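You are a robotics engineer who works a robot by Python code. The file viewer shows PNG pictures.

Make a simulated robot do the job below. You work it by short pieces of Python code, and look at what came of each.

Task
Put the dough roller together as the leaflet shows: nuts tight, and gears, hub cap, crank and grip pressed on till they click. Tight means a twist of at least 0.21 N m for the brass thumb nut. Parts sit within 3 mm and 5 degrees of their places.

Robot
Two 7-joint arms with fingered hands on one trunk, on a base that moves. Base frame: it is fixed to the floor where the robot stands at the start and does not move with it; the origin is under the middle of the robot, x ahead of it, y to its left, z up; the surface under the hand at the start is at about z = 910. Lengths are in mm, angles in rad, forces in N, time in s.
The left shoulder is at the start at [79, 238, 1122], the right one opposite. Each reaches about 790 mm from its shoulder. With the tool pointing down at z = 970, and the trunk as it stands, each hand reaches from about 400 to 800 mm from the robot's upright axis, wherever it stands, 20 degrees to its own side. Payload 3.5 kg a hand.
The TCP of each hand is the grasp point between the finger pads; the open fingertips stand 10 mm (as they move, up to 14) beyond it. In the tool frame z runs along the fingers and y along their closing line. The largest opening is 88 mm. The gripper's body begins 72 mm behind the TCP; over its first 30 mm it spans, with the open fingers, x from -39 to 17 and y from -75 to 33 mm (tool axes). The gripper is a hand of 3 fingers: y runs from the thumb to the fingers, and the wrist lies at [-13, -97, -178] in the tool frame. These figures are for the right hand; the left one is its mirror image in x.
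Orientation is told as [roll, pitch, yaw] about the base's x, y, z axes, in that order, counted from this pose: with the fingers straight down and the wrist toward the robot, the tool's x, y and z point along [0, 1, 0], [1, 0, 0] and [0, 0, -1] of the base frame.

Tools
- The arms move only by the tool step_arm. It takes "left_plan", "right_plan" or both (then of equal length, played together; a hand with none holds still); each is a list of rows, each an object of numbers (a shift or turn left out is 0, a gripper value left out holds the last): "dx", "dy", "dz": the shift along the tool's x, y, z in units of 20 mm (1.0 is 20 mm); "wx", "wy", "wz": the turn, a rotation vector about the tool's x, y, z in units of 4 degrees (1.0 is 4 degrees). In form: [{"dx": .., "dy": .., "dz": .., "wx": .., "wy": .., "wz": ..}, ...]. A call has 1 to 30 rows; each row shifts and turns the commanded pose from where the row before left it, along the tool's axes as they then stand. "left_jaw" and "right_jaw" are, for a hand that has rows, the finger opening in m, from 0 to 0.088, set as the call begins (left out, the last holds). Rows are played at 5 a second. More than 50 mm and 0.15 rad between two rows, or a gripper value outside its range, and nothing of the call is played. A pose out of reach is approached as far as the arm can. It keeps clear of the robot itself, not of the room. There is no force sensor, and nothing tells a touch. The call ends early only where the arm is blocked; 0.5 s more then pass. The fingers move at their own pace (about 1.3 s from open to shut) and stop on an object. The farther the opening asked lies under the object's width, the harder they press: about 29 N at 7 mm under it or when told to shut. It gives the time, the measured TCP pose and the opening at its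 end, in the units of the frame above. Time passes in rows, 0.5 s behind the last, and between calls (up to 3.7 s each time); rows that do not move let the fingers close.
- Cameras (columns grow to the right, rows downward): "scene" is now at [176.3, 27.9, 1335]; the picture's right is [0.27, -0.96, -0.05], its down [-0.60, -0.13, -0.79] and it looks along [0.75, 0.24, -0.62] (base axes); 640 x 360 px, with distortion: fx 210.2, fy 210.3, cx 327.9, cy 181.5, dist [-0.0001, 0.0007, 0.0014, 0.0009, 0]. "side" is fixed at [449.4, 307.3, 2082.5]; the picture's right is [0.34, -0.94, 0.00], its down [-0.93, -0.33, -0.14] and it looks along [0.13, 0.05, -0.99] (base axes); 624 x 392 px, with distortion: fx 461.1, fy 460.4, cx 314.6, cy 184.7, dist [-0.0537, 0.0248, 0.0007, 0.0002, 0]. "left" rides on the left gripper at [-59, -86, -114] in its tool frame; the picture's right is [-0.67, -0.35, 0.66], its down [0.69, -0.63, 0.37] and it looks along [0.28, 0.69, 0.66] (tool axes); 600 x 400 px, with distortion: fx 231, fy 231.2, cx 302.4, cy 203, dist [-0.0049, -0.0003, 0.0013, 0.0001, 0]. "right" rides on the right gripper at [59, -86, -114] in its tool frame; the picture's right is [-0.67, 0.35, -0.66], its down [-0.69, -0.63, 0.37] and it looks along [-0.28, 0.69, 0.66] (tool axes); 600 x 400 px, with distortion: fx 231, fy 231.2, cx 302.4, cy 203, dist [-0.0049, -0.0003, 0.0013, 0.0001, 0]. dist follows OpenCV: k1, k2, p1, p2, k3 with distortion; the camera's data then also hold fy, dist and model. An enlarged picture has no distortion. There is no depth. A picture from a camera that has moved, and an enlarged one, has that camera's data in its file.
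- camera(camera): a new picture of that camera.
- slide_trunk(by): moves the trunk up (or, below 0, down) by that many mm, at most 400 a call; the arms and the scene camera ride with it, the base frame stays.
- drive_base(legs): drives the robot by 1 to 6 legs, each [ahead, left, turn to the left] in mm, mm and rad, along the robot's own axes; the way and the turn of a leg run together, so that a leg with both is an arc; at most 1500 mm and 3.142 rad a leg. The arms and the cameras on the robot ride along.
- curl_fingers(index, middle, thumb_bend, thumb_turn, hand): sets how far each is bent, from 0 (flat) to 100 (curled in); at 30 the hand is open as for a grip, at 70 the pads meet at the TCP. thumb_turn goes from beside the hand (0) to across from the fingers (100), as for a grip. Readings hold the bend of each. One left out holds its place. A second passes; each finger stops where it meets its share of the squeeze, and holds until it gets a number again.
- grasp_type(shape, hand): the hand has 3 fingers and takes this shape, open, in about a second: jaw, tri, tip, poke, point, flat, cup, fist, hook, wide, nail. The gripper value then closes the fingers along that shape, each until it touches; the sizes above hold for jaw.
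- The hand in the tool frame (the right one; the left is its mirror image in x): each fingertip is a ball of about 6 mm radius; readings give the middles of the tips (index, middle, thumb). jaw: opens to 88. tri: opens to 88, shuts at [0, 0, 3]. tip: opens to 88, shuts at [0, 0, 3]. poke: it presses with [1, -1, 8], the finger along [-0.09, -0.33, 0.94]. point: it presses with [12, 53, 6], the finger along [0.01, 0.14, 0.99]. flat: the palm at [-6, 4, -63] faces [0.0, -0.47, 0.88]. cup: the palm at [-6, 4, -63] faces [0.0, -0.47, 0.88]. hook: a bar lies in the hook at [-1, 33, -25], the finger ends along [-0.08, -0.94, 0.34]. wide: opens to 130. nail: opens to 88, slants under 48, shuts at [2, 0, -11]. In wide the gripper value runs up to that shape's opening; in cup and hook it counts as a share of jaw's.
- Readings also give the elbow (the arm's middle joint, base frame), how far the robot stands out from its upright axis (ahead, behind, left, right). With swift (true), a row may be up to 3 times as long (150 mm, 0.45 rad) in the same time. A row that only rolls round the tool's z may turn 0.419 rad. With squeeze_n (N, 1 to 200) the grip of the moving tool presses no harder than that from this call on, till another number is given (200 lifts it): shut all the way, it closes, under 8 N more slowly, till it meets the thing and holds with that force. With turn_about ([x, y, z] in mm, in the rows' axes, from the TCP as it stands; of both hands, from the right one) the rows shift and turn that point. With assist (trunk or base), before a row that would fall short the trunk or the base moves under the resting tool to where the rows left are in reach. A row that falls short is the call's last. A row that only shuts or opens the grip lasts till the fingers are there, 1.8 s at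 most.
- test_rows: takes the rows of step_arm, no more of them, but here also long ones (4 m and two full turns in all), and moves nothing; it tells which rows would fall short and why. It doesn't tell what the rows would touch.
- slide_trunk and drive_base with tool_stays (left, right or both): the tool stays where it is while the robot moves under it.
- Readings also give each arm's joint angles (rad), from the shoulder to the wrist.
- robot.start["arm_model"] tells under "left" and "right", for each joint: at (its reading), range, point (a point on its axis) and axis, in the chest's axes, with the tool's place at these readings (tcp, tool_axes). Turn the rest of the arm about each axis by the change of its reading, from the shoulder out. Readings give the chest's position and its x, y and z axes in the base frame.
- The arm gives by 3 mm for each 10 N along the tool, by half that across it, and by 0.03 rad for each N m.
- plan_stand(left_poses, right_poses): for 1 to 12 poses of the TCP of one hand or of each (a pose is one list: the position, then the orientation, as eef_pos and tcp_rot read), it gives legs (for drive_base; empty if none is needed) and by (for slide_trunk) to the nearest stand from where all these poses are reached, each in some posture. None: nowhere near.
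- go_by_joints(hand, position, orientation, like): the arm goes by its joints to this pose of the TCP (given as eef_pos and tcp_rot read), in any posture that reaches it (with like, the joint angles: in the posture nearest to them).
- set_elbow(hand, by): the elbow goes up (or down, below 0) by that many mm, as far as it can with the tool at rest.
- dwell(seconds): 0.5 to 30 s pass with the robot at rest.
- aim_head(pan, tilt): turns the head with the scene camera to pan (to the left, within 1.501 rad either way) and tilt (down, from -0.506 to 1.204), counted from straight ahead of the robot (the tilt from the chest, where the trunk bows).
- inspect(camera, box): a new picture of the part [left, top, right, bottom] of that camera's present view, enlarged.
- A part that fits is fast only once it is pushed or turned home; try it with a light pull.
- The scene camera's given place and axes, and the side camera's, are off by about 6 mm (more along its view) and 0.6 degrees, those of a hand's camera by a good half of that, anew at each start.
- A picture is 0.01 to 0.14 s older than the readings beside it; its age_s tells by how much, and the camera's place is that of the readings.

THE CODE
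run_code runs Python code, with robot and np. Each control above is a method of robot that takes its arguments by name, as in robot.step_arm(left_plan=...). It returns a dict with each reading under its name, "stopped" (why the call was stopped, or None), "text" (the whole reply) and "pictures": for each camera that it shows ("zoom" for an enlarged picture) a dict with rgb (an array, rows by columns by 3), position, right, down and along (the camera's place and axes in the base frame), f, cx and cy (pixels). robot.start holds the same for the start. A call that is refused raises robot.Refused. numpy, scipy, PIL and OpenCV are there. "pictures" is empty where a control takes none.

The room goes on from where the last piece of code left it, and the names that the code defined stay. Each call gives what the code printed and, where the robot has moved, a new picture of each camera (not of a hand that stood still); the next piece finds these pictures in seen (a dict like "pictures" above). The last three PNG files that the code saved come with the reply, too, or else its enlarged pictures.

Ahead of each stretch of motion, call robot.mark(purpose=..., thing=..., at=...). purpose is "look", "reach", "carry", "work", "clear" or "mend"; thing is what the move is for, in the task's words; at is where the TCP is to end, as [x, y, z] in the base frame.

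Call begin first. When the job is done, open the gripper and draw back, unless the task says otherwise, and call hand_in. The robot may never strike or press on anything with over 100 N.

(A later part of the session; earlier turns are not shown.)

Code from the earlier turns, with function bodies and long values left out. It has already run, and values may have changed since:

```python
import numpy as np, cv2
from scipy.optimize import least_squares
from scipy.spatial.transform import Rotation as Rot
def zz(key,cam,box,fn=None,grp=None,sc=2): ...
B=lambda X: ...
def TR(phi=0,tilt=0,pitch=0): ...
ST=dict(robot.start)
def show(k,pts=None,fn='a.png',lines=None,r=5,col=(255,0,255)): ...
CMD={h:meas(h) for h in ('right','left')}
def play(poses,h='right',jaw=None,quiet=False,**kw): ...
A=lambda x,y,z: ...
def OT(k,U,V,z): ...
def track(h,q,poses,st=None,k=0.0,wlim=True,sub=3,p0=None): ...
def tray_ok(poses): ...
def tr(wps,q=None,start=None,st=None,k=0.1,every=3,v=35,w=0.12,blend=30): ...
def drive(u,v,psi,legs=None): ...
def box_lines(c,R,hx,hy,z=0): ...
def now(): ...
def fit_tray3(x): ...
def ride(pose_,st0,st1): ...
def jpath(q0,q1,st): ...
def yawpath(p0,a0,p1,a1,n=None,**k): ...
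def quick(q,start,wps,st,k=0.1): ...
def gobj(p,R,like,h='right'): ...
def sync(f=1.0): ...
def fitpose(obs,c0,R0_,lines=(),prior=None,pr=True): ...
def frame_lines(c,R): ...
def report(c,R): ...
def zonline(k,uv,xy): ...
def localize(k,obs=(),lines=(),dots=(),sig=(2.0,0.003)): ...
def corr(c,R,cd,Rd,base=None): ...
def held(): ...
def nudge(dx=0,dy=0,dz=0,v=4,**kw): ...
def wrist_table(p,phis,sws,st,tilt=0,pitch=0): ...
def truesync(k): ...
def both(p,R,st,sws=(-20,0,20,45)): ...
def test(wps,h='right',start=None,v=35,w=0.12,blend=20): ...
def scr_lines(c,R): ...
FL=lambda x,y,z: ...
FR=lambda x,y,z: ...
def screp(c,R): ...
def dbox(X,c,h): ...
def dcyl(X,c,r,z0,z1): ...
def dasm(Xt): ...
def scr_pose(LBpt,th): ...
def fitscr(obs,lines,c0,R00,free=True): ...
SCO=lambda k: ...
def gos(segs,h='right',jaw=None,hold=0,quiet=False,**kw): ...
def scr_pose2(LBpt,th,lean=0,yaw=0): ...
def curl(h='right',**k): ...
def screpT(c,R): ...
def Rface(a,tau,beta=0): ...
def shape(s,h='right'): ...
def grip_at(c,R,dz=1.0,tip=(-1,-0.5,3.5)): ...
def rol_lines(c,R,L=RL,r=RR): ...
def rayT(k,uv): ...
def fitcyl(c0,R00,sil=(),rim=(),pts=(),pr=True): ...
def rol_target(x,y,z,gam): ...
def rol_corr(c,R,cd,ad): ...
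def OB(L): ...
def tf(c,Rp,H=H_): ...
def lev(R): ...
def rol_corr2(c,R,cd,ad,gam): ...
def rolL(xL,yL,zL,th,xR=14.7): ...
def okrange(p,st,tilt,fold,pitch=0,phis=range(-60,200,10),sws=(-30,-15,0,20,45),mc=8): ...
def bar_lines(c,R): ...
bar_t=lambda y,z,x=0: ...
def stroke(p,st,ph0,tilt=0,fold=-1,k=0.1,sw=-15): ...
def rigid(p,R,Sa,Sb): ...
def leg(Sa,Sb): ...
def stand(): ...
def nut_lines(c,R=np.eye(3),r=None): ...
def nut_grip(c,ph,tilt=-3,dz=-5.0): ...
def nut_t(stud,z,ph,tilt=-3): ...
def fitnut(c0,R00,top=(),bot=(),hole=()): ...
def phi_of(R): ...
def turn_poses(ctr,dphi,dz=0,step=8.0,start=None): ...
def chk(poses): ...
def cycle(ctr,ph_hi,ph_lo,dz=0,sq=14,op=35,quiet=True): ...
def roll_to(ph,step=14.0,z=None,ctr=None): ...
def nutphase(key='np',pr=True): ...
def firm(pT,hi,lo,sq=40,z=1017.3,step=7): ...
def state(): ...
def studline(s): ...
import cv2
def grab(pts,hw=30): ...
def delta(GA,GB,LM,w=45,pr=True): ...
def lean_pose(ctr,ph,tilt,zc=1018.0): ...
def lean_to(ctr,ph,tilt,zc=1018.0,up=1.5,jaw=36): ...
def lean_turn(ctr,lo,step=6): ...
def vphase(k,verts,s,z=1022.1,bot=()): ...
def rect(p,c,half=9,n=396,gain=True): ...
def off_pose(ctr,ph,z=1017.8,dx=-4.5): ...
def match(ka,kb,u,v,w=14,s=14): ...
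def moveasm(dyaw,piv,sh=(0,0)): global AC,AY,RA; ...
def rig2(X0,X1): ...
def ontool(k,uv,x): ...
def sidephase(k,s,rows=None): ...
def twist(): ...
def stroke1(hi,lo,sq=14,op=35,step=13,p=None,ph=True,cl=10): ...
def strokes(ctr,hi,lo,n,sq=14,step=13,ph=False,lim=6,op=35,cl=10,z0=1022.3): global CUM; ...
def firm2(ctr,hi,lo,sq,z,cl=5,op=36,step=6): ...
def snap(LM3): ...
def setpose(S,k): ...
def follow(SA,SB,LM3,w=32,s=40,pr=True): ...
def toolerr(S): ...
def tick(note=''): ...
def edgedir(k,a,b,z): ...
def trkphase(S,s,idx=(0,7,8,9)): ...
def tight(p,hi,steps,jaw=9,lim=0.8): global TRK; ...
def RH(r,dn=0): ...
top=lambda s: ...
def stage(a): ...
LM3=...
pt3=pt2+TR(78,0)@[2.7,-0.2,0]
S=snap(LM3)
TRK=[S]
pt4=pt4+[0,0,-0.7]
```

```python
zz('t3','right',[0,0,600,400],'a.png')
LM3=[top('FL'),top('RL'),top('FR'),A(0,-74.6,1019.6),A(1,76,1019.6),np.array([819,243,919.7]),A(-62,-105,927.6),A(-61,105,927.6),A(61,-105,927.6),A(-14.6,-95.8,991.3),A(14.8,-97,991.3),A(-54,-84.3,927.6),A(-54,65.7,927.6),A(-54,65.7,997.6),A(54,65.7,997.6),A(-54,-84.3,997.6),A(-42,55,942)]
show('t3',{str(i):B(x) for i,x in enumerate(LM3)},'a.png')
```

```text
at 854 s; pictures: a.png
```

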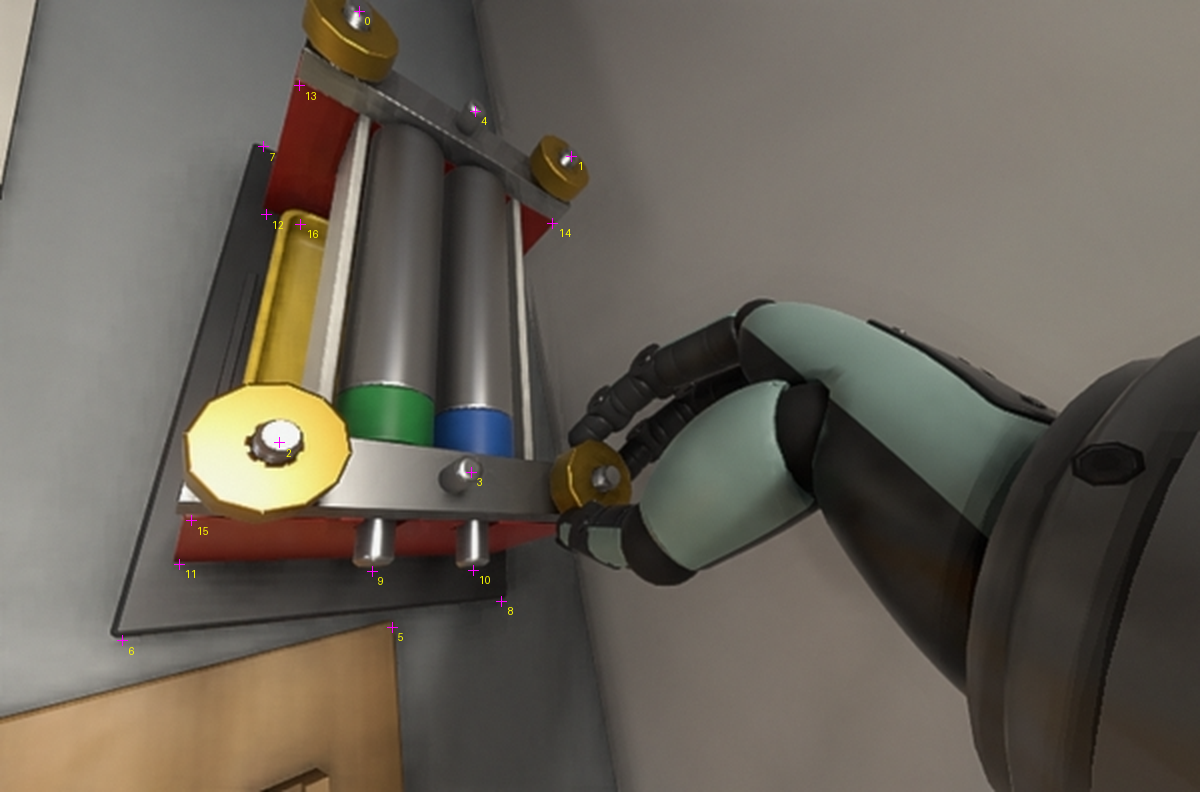

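```python
localize('t3',obs=[('t3',(282,434),top('FR')),('t3',(358,10),top('FL')),('t3',(570,156),top('RL')),('t3',(607,474),top('RR'))],sig=(3,0.006))
LM3=[top('RL'),top('FR'),OT('t3',471,469,1019.6),OT('t3',474,108,1019.6),OT('t3',391,623,919.7),OT('t3',116,633,927.6),OT('t3',256,146,927.6),OT('t3',503,596,927.6),OT('t3',176,559,927.6),OT('t3',266,207,927.6),OT('t3',298,79,997.6),OT('t3',553,218,997.6),OT('t3',180,512,997.6),OT('t3',287,213,942),OT('t3',322,772,930)]
TRK=[snap(LM3)]; setpose(TRK[0],'t3'); print(len(TRK[0]['z']),toolerr(TRK[0]))
play([(pt4,TR(41,0))],quiet=True); tick()
```

```text
loc [-0.7 -2.1  1.1] [-0.03, -0.17, -0.04] res [-1.  0.  1.  1. -1. -1.  0. -0.]
14 (array([ 1. , -3.7, -1.1]), array([ 0.3, -0.6,  0.3]))
 phi 41 shift(tool) [1.9, 0.3, -0.5] dyaw 0.44 tilt [-0.05, 0.03] n,sd,rms 12 0.03 0.9 [[2.5, 15.6, 3.1], [-10.4, 15.9, 2.9], [-4.2, -15.5, 2.7]]
   nut: world phase 0.2 tool phase 18.3 in tool [-4.4  2.9 -1.9] med res 1.8
at 854 s; pictures: scene, right, side, 2026_zoom.png, 2027_zoom.png, 2028_zoom.png
```

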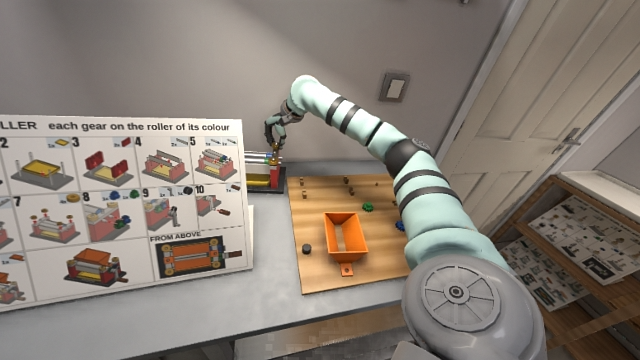

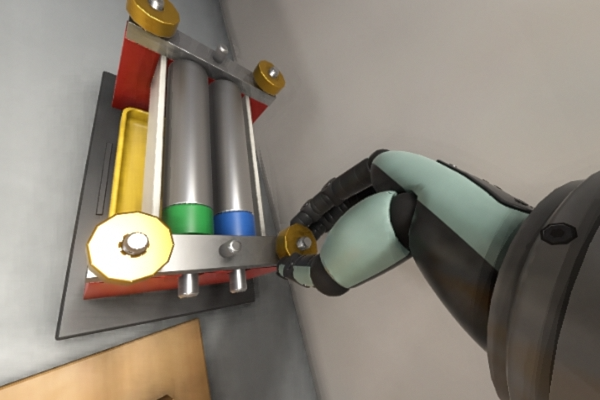

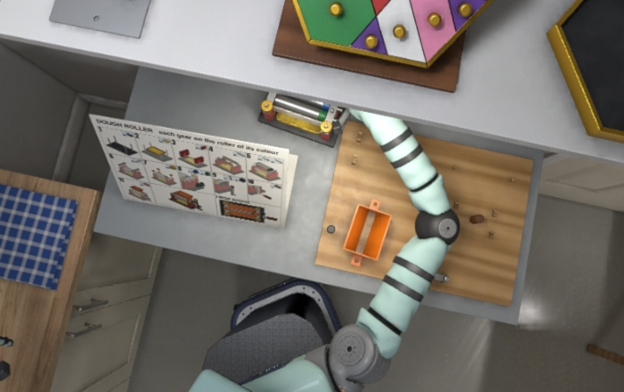

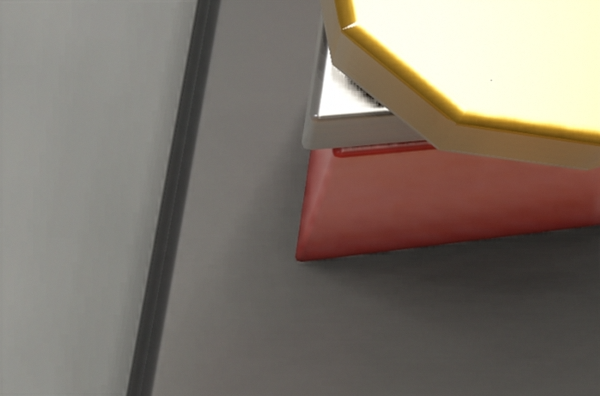

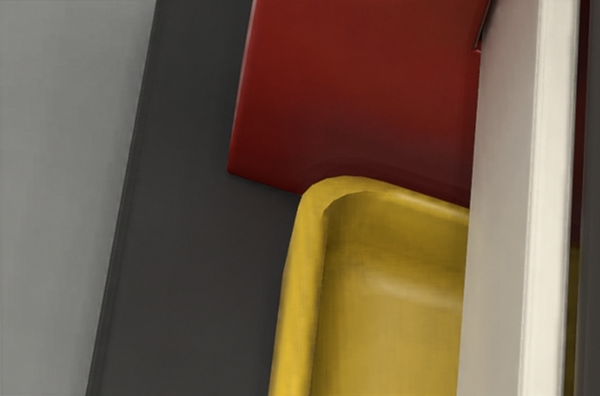

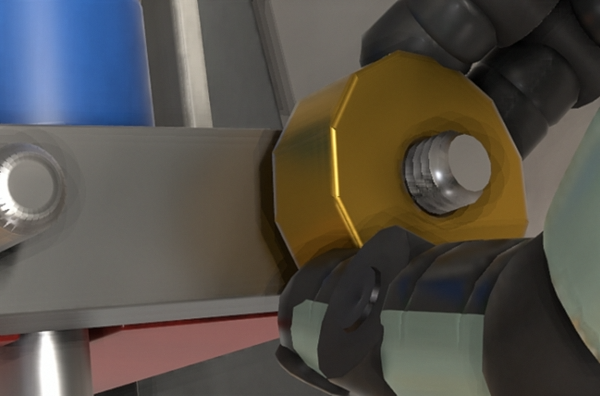

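```python
play([(pt4,TR(36,0))],quiet=True); tick()
zz('t2n','right',[235,195,340,265],'a.png')
```

```text
phi 36 shift(tool) [2.0, 0.4, -0.9] dyaw 0.47 tilt [-0.37, 0.32] n,sd,rms 12 0.02 2.5 [[2.5, 15.6, 3.1], [-10.4, 15.9, 2.9], [-3.1, -15.2, 2.5]]
   nut: world phase 26.7 tool phase 19.8 in tool [-4.4  2.8 -1.5] med res 3.0
at 855 s; pictures: scene, right, side, a.png
```

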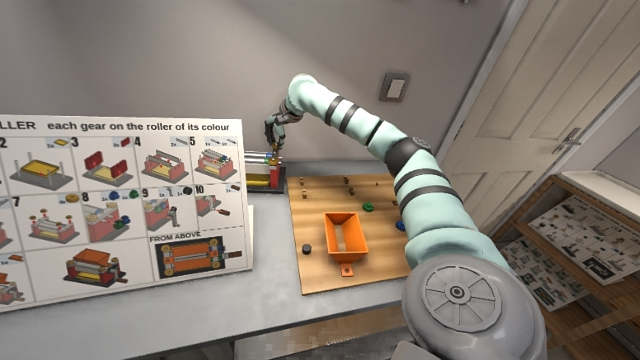

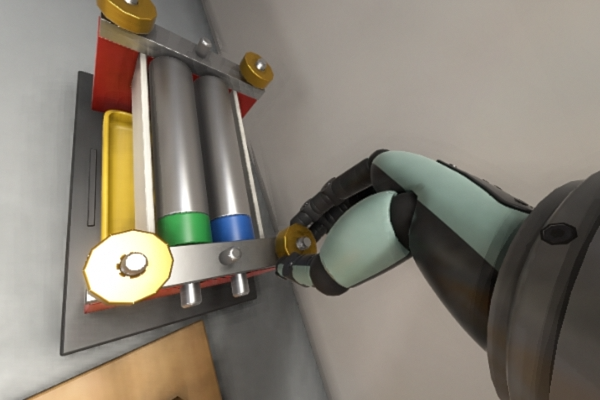

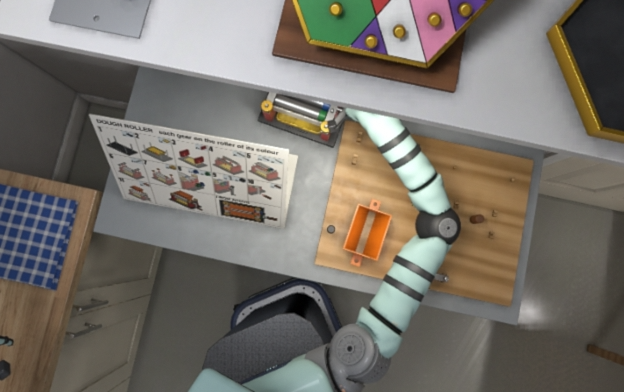

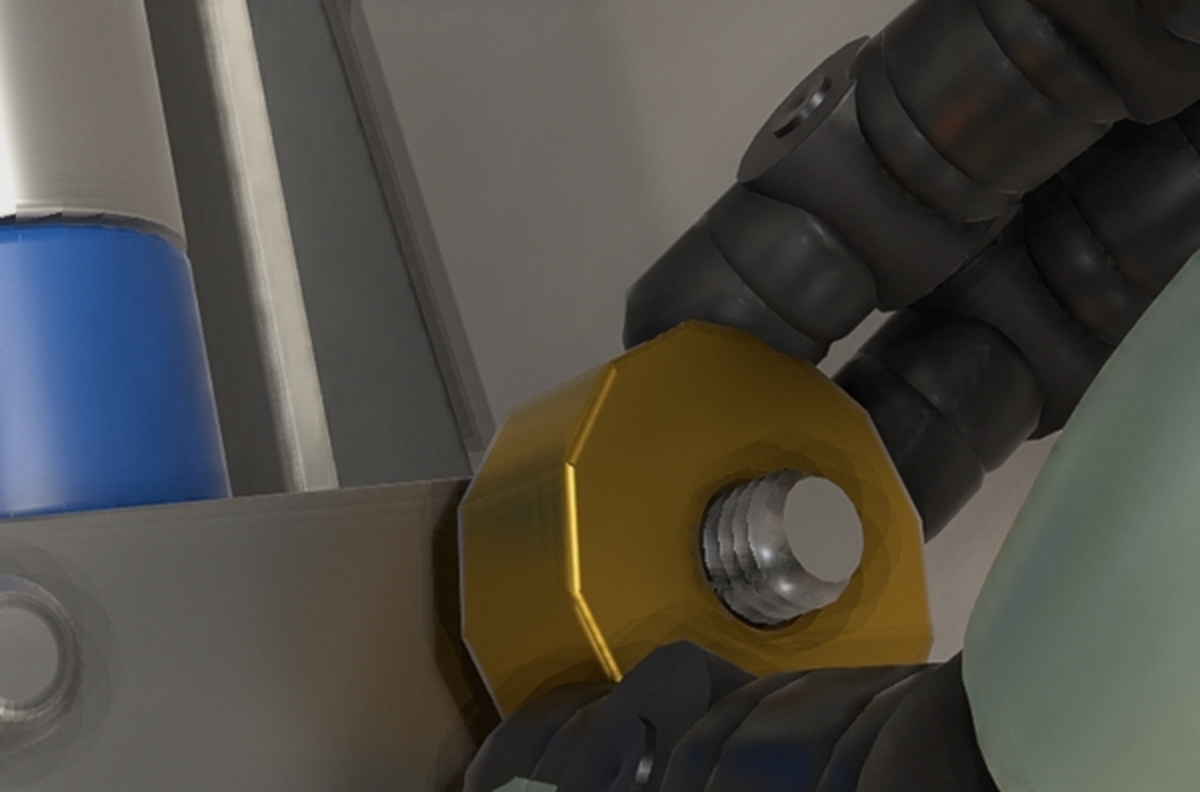

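```python
for a in (31,26):
    play([(pt4,TR(a,0))],quiet=True); tick(); t_=np.array(ST['right_fingertips'])
    if t_[0,0]>10.5 or t_[2,1]>-13 or t_[2,0]<-7 or toolerr(TRK[-1])[1][2]-toolerr(TRK[0])[1][2]>0.62: break
zz('t2n','right',[235,195,340,265],'a.png')
```

```text
phi 31 shift(tool) [2.6, 0.3, -1.1] dyaw 0.39 tilt [-0.31, 0.39] n,sd,rms 12 0.03 2.7 [[2.6, 16.6, 2.7], [-10.4, 15.9, 2.9], [-3.9, -15.9, 2.3]]
   nut: world phase 22.4 tool phase 20.4 in tool [-4.7  2.8 -1.6] med res 1.2
 phi 26 shift(tool) [3.0, -0.2, -1.1] dyaw 0.47 tilt [-0.35, 0.04] n,sd,rms 10 0.02 4.1 [[2.6, 16.6, 2.7], [-10.4, 15.9, 2.9], [-3.9, -15.9, 2.3]]
   nut: world phase 18.5 tool phase 21.4 in tool [-4.8  3.1 -1.6] med res 1.3
at 856 s; pictures: scene, right, side, a.png
```

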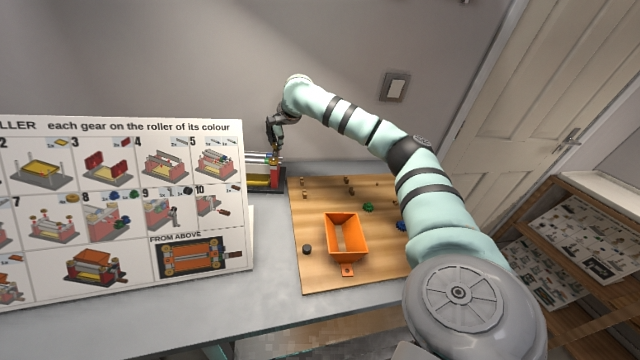

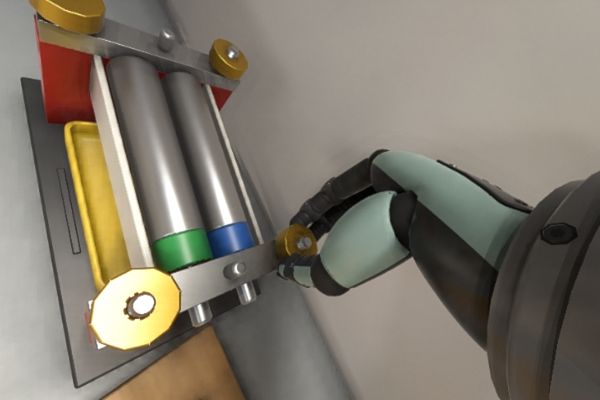

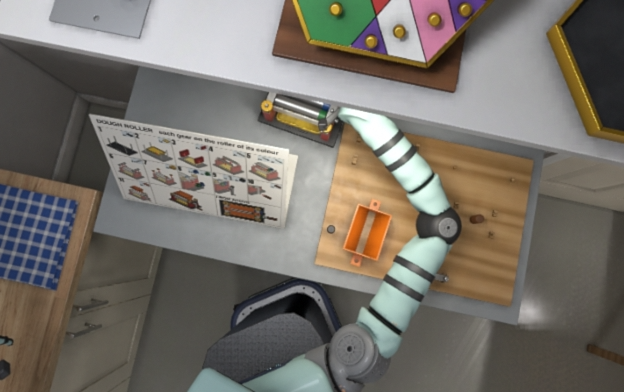

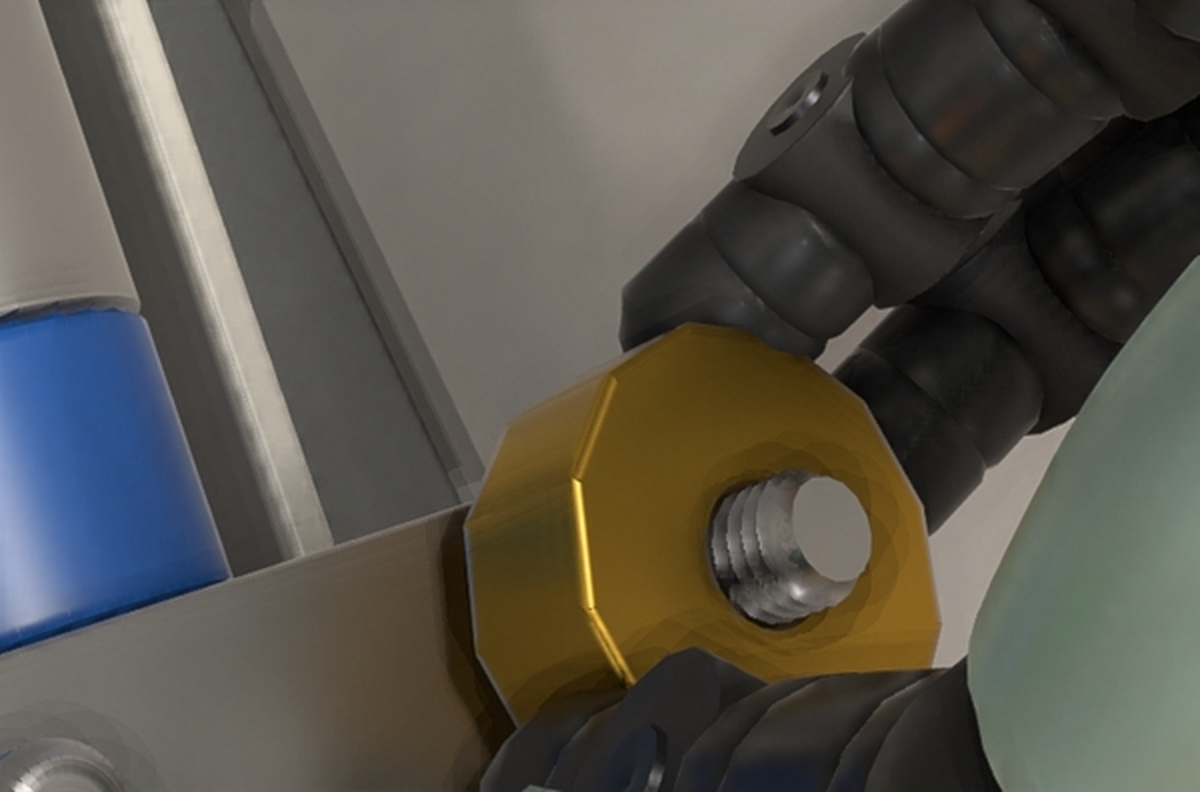

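```python
def asmchk():
    zz('sdx','side',[250,80,360,150]); print('   asm px',[(match('sd1','sdx',u,v)[0]-(u,v)).round(1).tolist() for u,v in ((106,450),(935,745),(262,458))])
asmchk()
for a in (21,16,11):
    play([(pt4,TR(a,0))],quiet=True); tick(); t_=np.array(ST['right_fingertips'])
    if t_[0,0]>10.5 or t_[2,1]>-13 or t_[2,0]<-7 or toolerr(TRK[-1])[1][2]-toolerr(TRK[0])[1][2]>0.62: break
asmchk()
zz('t2n','right',[235,195,340,265],'a.png')
```

```text
asm px [[0.0, -0.0], [-0.0, -0.1], [-0.0, -0.0]]
 phi 21 shift(tool) [-1.1, -1.2, -2.0] dyaw -0.04 tilt [-0.87, -0.02] n,sd,rms 8 0.07 4.0 [[5.9, 16.9, 4.3], [-11.3, 14.5, 1.2], [-0.8, -14.7, 2.5]]
   nut: world phase 18.5 tool phase 26.6 in tool [-0.3  2.6 -2.1] med res 1.2
 phi 16 shift(tool) [-3.8, 0.0, 1.9] dyaw -0.19 tilt [0.3, -0.33] n,sd,rms 7 0.04 10.2 [[9.0, 17.2, 3.6], [-10.1, 12.6, 2.2], [-0.8, -14.7, 2.5]]
   nut: world phase 19.4 tool phase 3.1 in tool [ 2.5  3.3 -2.2] med res 1.4
 phi 11 shift(tool) [-3.0, 1.3, 3.7] dyaw 0.15 tilt [0.91, 0.32] n,sd,rms 7 0.04 11.1 [[8.6, 15.9, 2.6], [-10.1, 12.6, 2.2], [-2.3, -15.4, 2.1]]
   nut: world phase 19.4 tool phase 7.9 in tool [ 1.9  2.8 -2.1] med res 1.2
   asm px [[0.0, -0.0], [0.6, 0.0], [0.0, -0.0]]
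at 858 s; pictures: scene, right, side, a.png
```

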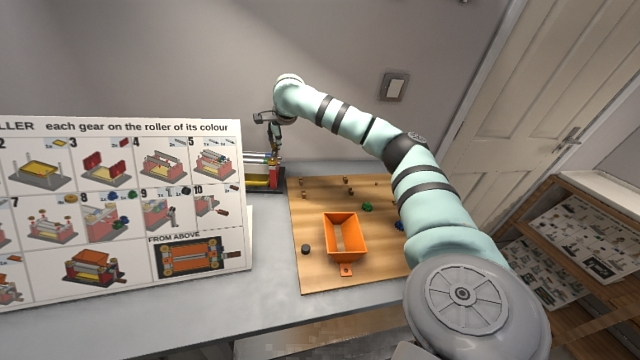

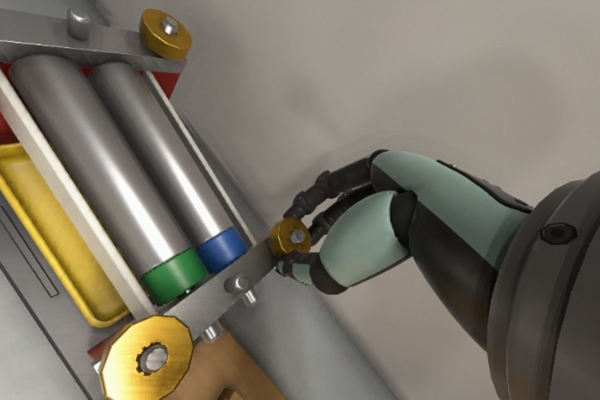

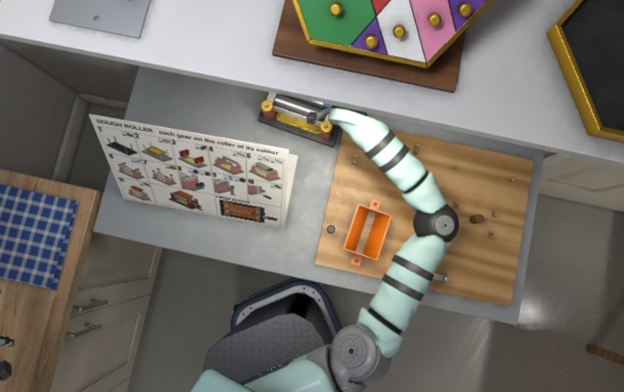

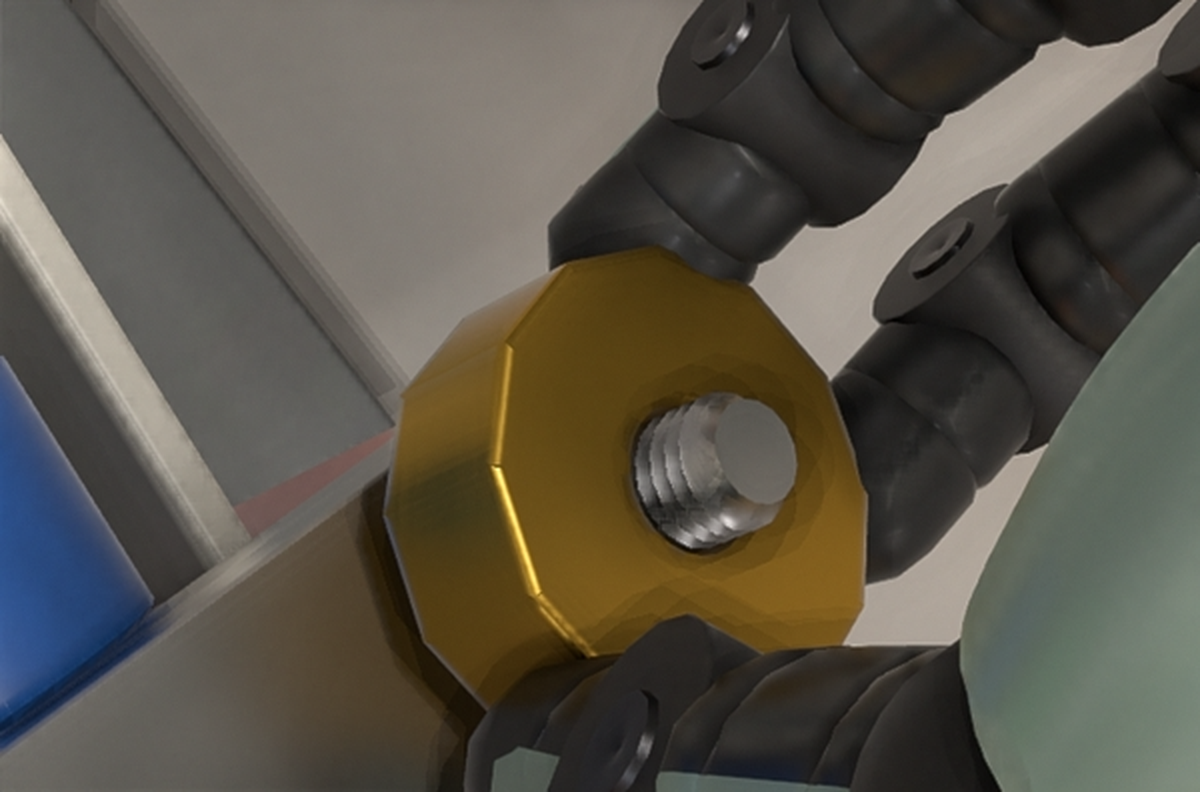

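```python
zz('t4','right',[0,0,600,400],'a.png')
play([CMD['right']]*4,jaw=34,squeeze_n=6,quiet=True); tick('open')
zz('t5','right',[0,0,600,400],'b.png')
```

```text
open phi 11 shift(tool) [-1.4, 1.9, 5.4] dyaw 0.04 tilt [1.61, 0.06] n,sd,rms 8 0.03 14.0 [[5.0, 22.9, 2.8], [-9.5, 23.2, 2.8], [0.2, -24.0, 1.8]]
   nut: world phase 20.6 tool phase 9.4 in tool [-0.1  2.6 -2.4] med res 1.3
at 860 s; pictures: scene, right, side, a.png, b.png
```

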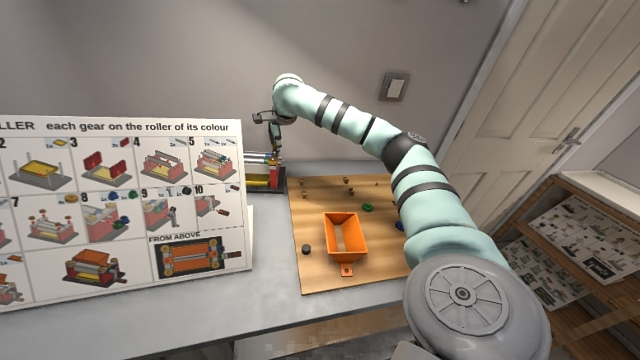

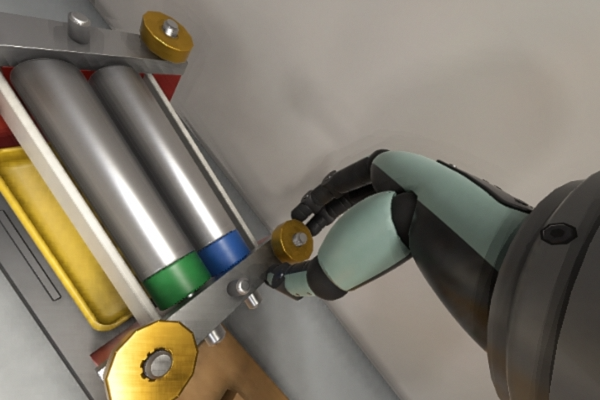

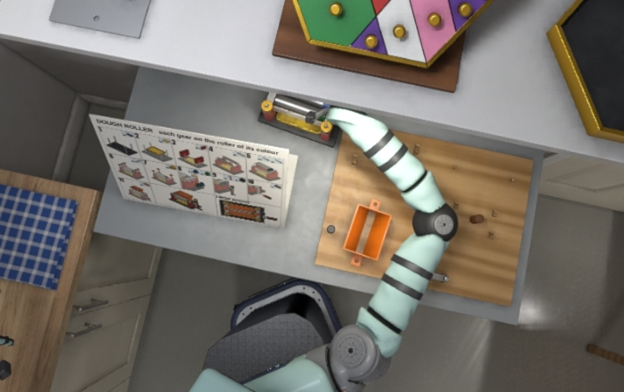

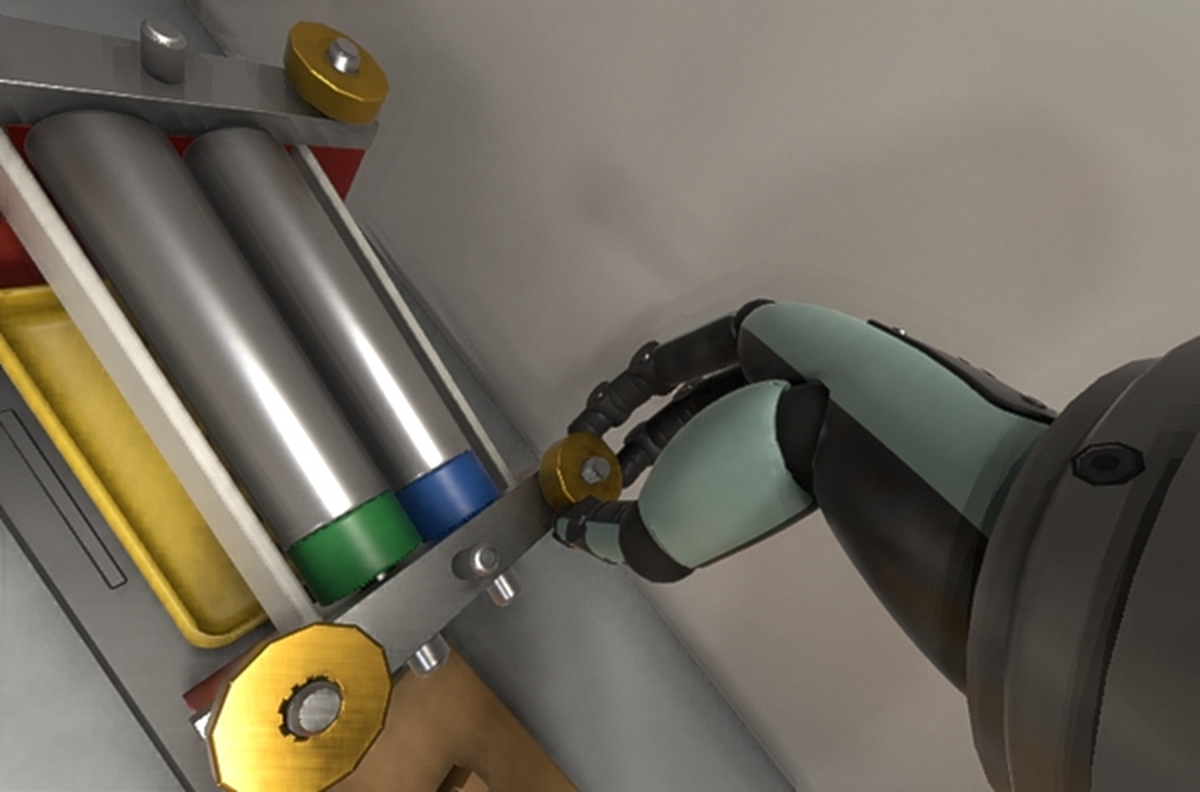

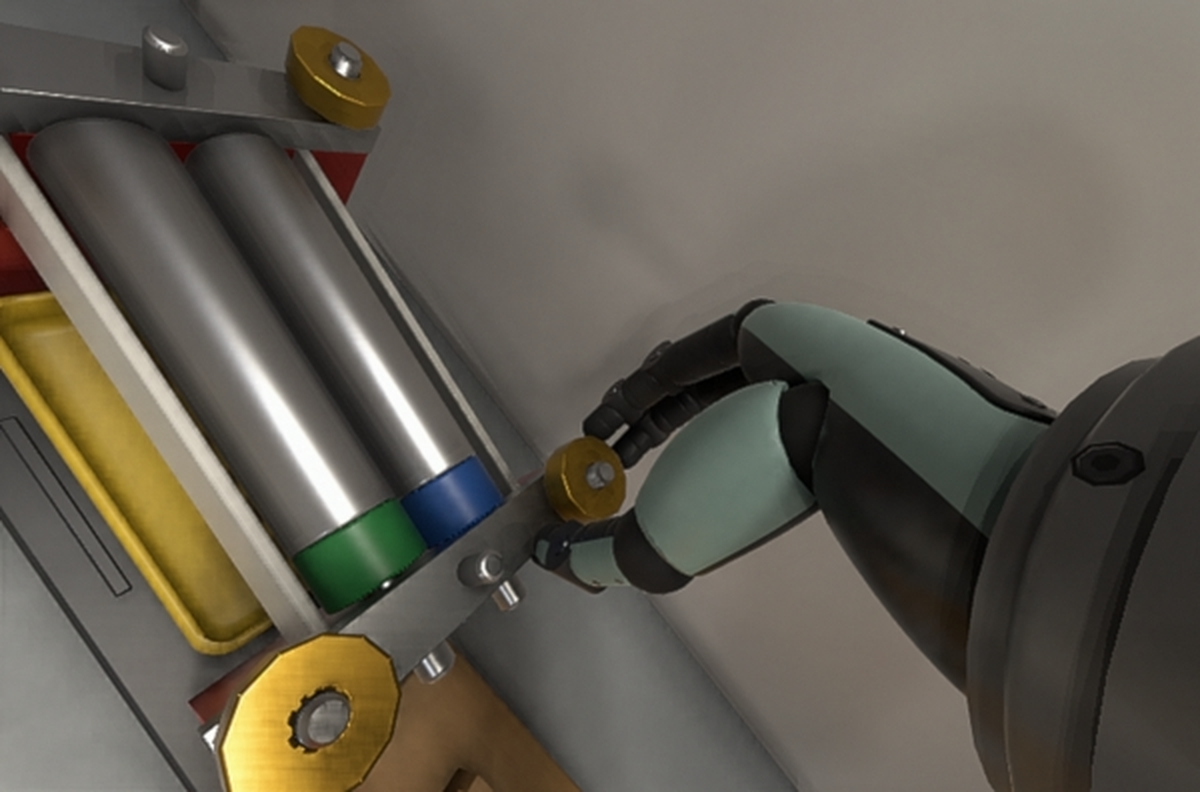

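```python
def follow2(SA,SB,LM3,w=32,s=40):
    RA_,tA=SA['Re'],SA['te']; RB=SB['R']@SA['R'].T@RA_; tB=SB['t']+(tA-SA['t'])
    for it in range(3):
        X=[];UV=[];W=[];ID=[]
        for i in SA['z']:
            if i not in SB['z']: continue
            (ga,Ka),(gb,Kb)=SA['z'][i],SB['z'][i]; Xb=B(LM3[i]); n=np.array([0,0,1.]); d=n@(Xb-tA)
            H=Kb@RB.T@(np.eye(3)+np.outer(tA-tB,n)/d)@RA_@np.linalg.inv(Ka); wa=cv2.warpPerspective(ga,H,(600,396),flags=cv2.INTER_LINEAR,borderValue=-1e4)
            c=Kb@RB.T@(Xb-tB); x0,y0=c[:2]/c[2]; xi,yi=int(round(x0)),int(round(y0))
            if not(w<=xi<600-w and w<=yi<396-w): continue
            tp=wa[yi-w:yi+w+1,xi-w:xi+w+1]
            if tp.min()<0: continue
            s_=s if it==0 else 12
            ya,xa=max(0,yi-w-s_),max(0,xi-w-s_); m=cv2.matchTemplate(gb[ya:yi+w+s_+1,xa:xi+w+s_+1],tp,cv2.TM_CCOEFF_NORMED); j,i2=np.unravel_index(m.argmax(),m.shape)
            if m.max()<0.8 or not(0<i2<m.shape[1]-1 and 0<j<m.shape[0]-1): continue
            g=np.array([m[j,i2+1]-m[j,i2-1],m[j+1,i2]-m[j-1,i2]])/2; hxy=(m[j+1,i2+1]-m[j+1,i2-1]-m[j-1,i2+1]+m[j-1,i2-1])/4
            Hs=-np.array([[m[j,i2-1]-2*m[j,i2]+m[j,i2+1],hxy],[hxy,m[j-1,i2]-2*m[j,i2]+m[j+1,i2]]]); ev,V=np.linalg.eigh(Hs)
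            if ev[1]<=0: continue
            ev=np.maximum(ev,ev[1]*0.01); sx,sy=np.clip(V@((V.T@g)/ev),-1,1)
            u=x0+(xa+i2+sx+w-xi); v=y0+(ya+j+sy+w-yi); X.append(Xb); UV.append([(u-Kb[0,2])/Kb[0,0],(v-Kb[1,2])/Kb[0,0]]); W.append(np.diag(np.sqrt(ev/ev[1]))@V.T); ID.append(i)
        X=np.array(X);UV=np.array(UV);W=np.array(W); keep=np.ones(len(X),bool)
        def f(x):
            q=(X-tB-x[:3])@(Rot.from_rotvec(np.radians(x[3:])).as_matrix()@RB); return np.einsum('nij,nj->ni',W,(q[:,:2]/q[:,2:]-UV)*1500)
        while True:
            r=least_squares(lambda x:np.r_[f(x)[keep].ravel(),x[:3]/3,x[3:]/0.7],np.zeros(6),loss='soft_l1',f_scale=0.7); e=np.linalg.norm(f(r.x),axis=1)*keep
            if e.max()<1.5 or keep.sum()<=5: break
            keep[e.argmax()]=False
        tB=tB+r.x[:3]; RB=Rot.from_rotvec(np.radians(r.x[3:])).as_matrix()@RB
    SB['Re'],SB['te']=RB,tB; sd=np.sqrt(np.diag(np.linalg.inv(r.jac.T@r.jac)))
    return int(keep.sum()),sd[5],np.sqrt(np.mean(r.fun[:-6]**2))
follow=follow2
e0=toolerr(TRK[0])
for i in range(1,len(TRK)):
    q=follow2(TRK[i-1],TRK[i],LM3); e=toolerr(TRK[i]); S=TRK[i]
    print(round(phi_of(S['cmd'][1])),'shift',(S['cmd'][1].T@(e[0]-e0[0])).round(1).tolist(),'dyaw',round(e[1][2]-e0[1][2],2),'tilt',(e[1][:2]-e0[1][:2]).round(2).tolist(),np.round(q,2).tolist())
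```

```text
41 shift [1.9, 0.4, -0.6] dyaw 0.45 tilt [-0.08, 0.04] [12.0, 0.03, 0.68]
36 shift [1.9, 0.4, -1.0] dyaw 0.5 tilt [-0.37, 0.3] [11.0, 0.03, 0.51]
31 shift [2.5, 0.3, -1.0] dyaw 0.47 tilt [-0.26, 0.37] [10.0, 0.04, 0.47]
26 shift [2.8, -0.0, -1.0] dyaw 0.6 tilt [-0.26, -0.03] [8.0, 0.07, 0.42]
21 shift [-1.1, -1.1, -1.9] dyaw -0.02 tilt [-0.91, 0.07] [5.0, 0.07, 0.37]
16 shift [-3.7, 0.1, 1.1] dyaw -0.2 tilt [-0.28, -0.38] [5.0, 0.09, 2.05]
11 shift [-3.5, 1.2, 3.9] dyaw 0.16 tilt [0.85, 0.41] [5.0, 0.07, 1.02]
11 shift [-1.9, 1.4, 5.4] dyaw -0.14 tilt [1.46, 0.42] [5.0, 0.05, 0.29]
at 860 s; pictures: none, as the robot has not moved
```

```python
pt5=np.array([851.4,275.9,1019.9])
play([(pt5,R) for _,R in roll_to(76,18)]+[(pt5,TR(76,0))]*4); nutphase()
LM3=[top('FL'),top('RL'),top('FR'),A(0,-74.6,1019.6),OT('t0',228,251,912),OT('t0',359,575,919.7),OT('t0',176,437,927.6),OT('t0',466,614,927.6),OT('t0',200,673,930),OT('t0',127,655,930),OT('t0',311,151,912),OT('t0',510,18,912),OT('t0',475,26,912),OT('t3',256,146,927.6),OT('t3',176,559,927.6),OT('t3',266,207,927.6),OT('t3',298,79,997.6),OT('t3',553,218,997.6),OT('t3',474,108,1019.6)]
zz('t6a','right',[105,115,240,205],'b.png'); zz('t6b','right',[225,40,375,160],'c.png'); zz('t6n','right',[235,195,340,265],'a.png')
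```

```text
t=861.8 right cmd [ 851.4  275.9 1019.9] err [ 0.5 -0.3  0. ] [0.17, -0.08, 0.01] eeferr [-1.8 -0.1 -0.7] w 34.2 elb [ 587.   55. 1124.] q [1.25, 1.16, -0.56, 0.92, 2.18, -1.68, -0.24] 
   nut: world phase 19.8 tool phase 3.8 in tool [-1.1  1.4 -1.6] med res 1.3
at 862 s; pictures: scene, right, side, b.png, c.png, a.png
```

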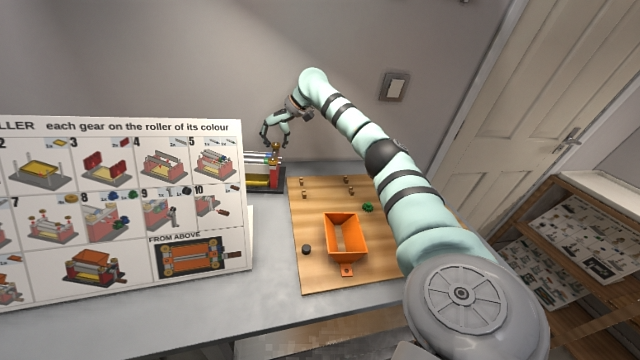

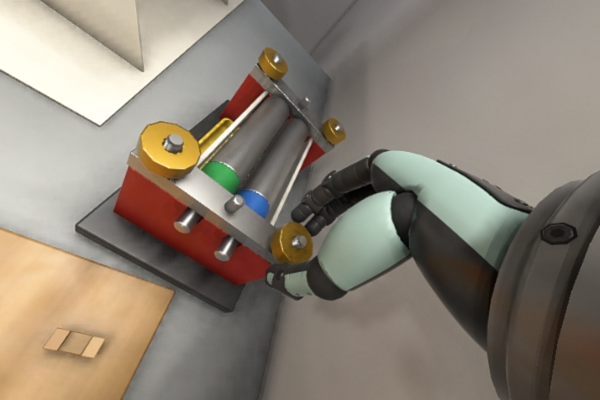

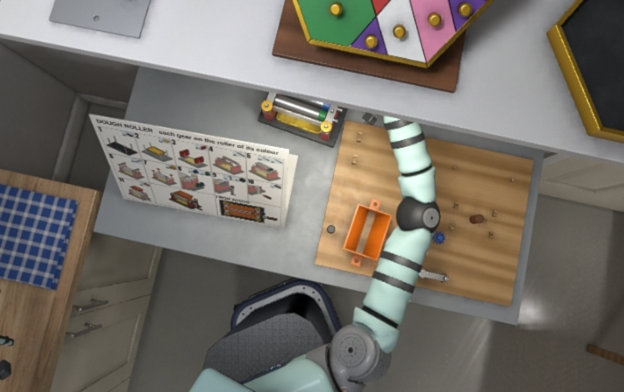

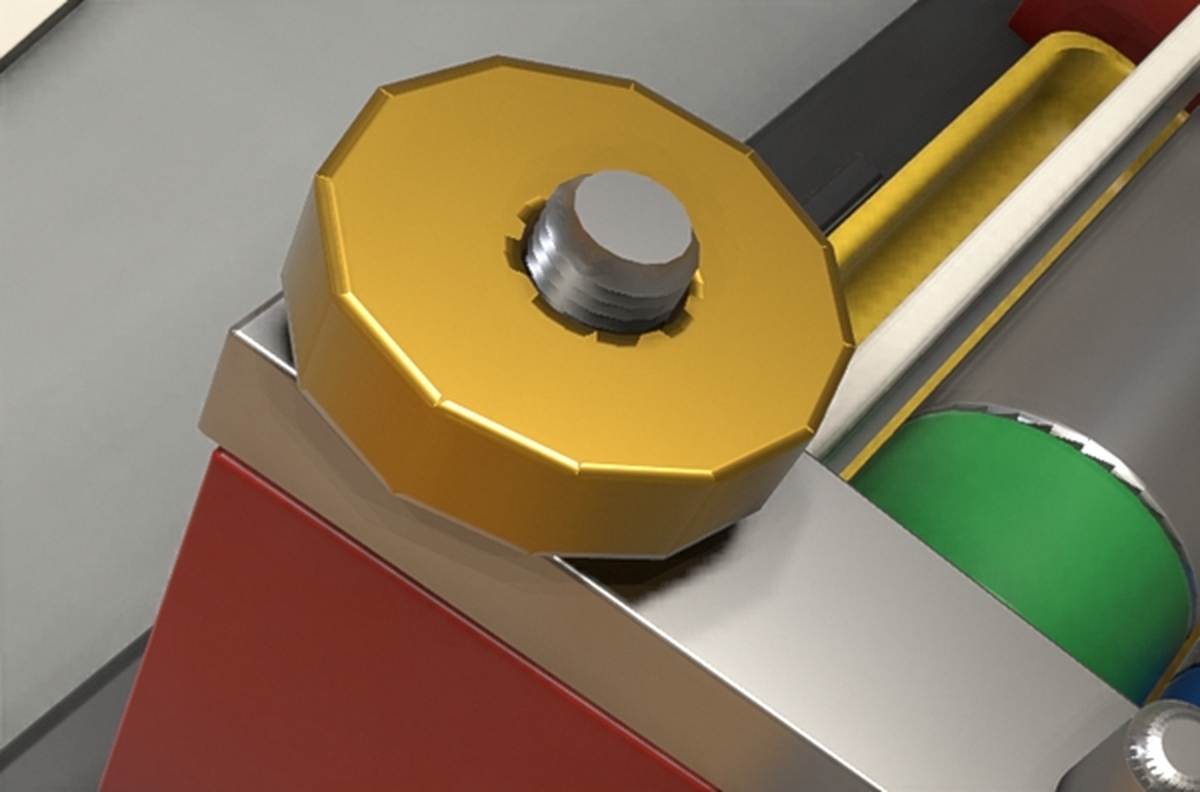

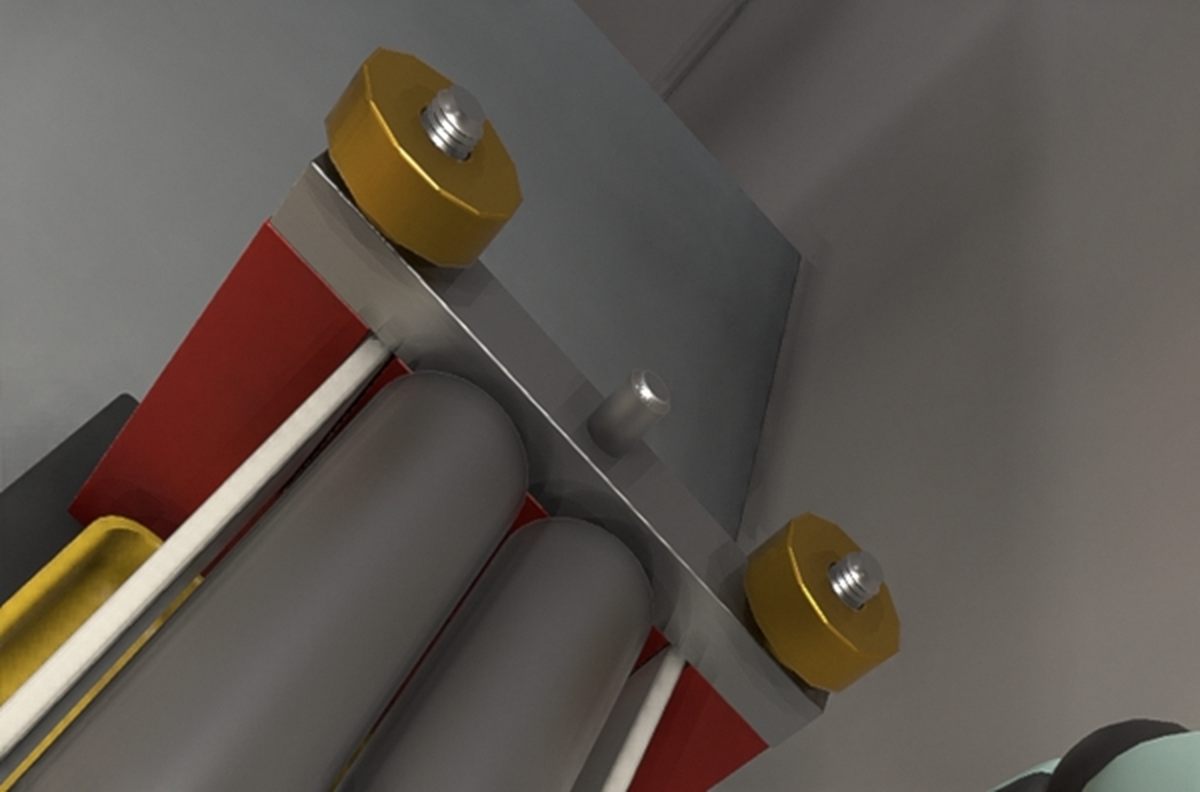

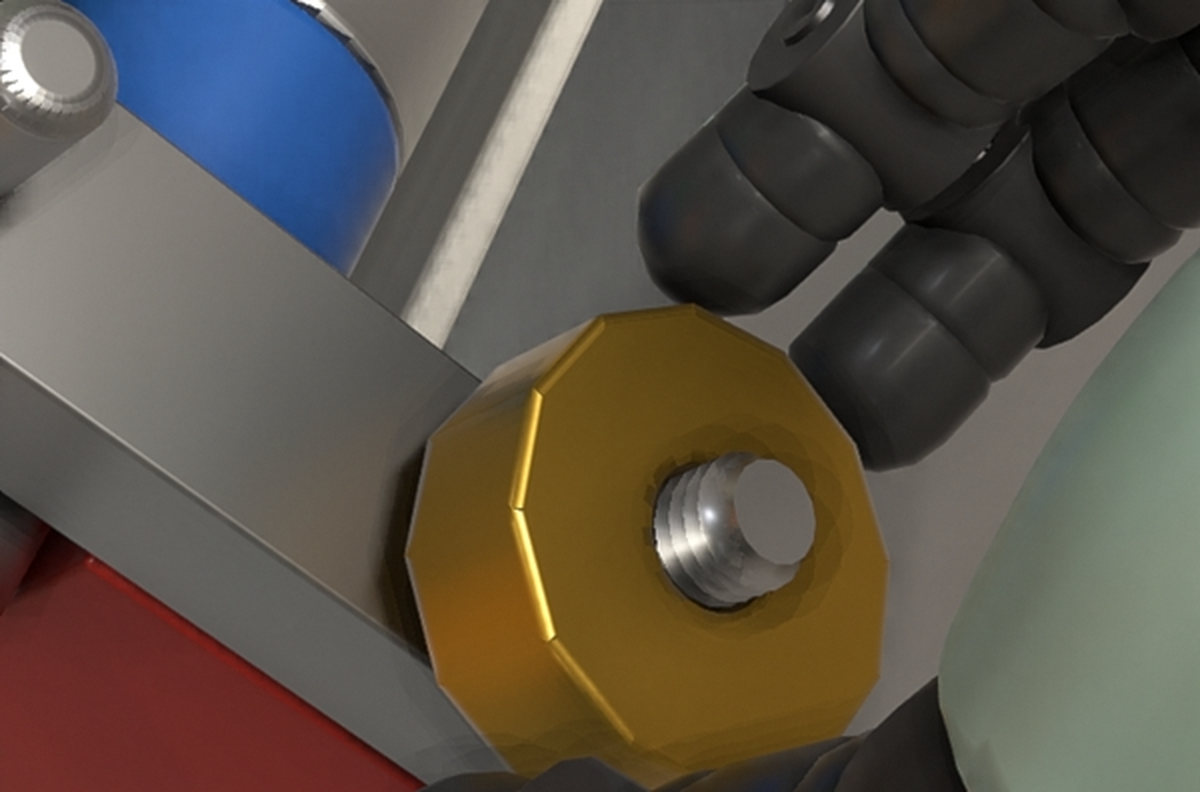

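```python
localize('t6a',obs=[('t6a',(633,217),top('FR')),('t6b',(464,107),top('FL')),('t6b',(866,569),top('RL')),('t6n',(774,511),top('RR'))],sig=(3,0.006))
TRK=[snap(LM3)]; setpose(TRK[0],'t6a'); print(len(TRK[0]['z']),toolerr(TRK[0]))
pt5=pt5+[0,0,-1.0]
tight(pt5,76,[70,64,58],jaw=9,lim=0.55)
zz('t2n','right',[235,195,340,265],'a.png')
```

```text
loc [-0.1 -2.1 -1.4] [0.29, -0.2, 0.21] res [ 0.  0. -0.  0.  1. -0. -0.  0.]
17 (array([ 3. , -1.4, -2.7]), array([ 0.7, -0.3,  0.1]))
grip phi 76 shift(tool) [0.0, -0.9, 1.0] dyaw -0.1 tilt [0.0, -0.0] n,sd,rms 17 0.02 0.3 [[5.4, 16.5, 2.1], [-8.4, 16.4, 3.6], [1.8, -15.2, 2.0]]
   nut: world phase 20.1 tool phase 4.0 in tool [-1.1  2.3 -3.4] med res 1.7
 phi 70 shift(tool) [1.4, -0.4, 0.6] dyaw 0.49 tilt [-0.1, 0.08] n,sd,rms 15 0.03 0.5 [[2.8, 14.7, 1.7], [-9.9, 16.0, 3.1], [-1.8, -16.6, 1.7]]
   nut: world phase 19.5 tool phase 8.9 in tool [-2.9  1.8 -2.7] med res 1.5
 phi 64 shift(tool) [2.1, -0.3, 0.5] dyaw 0.27 tilt [-0.21, 0.23] n,sd,rms 14 0.02 0.5 [[2.8, 14.7, 1.7], [-9.1, 16.1, 3.4], [-3.7, -17.1, 2.3]]
   nut: world phase 19.5 tool phase 14.9 in tool [-3.7  1.5 -2.6] med res 1.5
 phi 58 shift(tool) [3.4, -0.1, 0.6] dyaw 0.65 tilt [-0.35, -0.03] n,sd,rms 13 0.03 0.5 [[2.1, 13.9, 2.1], [-9.8, 15.8, 3.3], [-5.7, -17.8, 2.5]]
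   nut: world phase 19.0 tool phase 20.1 in tool [-5.5  1.  -2.8] med res 1.5
stop: torque
at 865 s; pictures: scene, right, side, a.png
```

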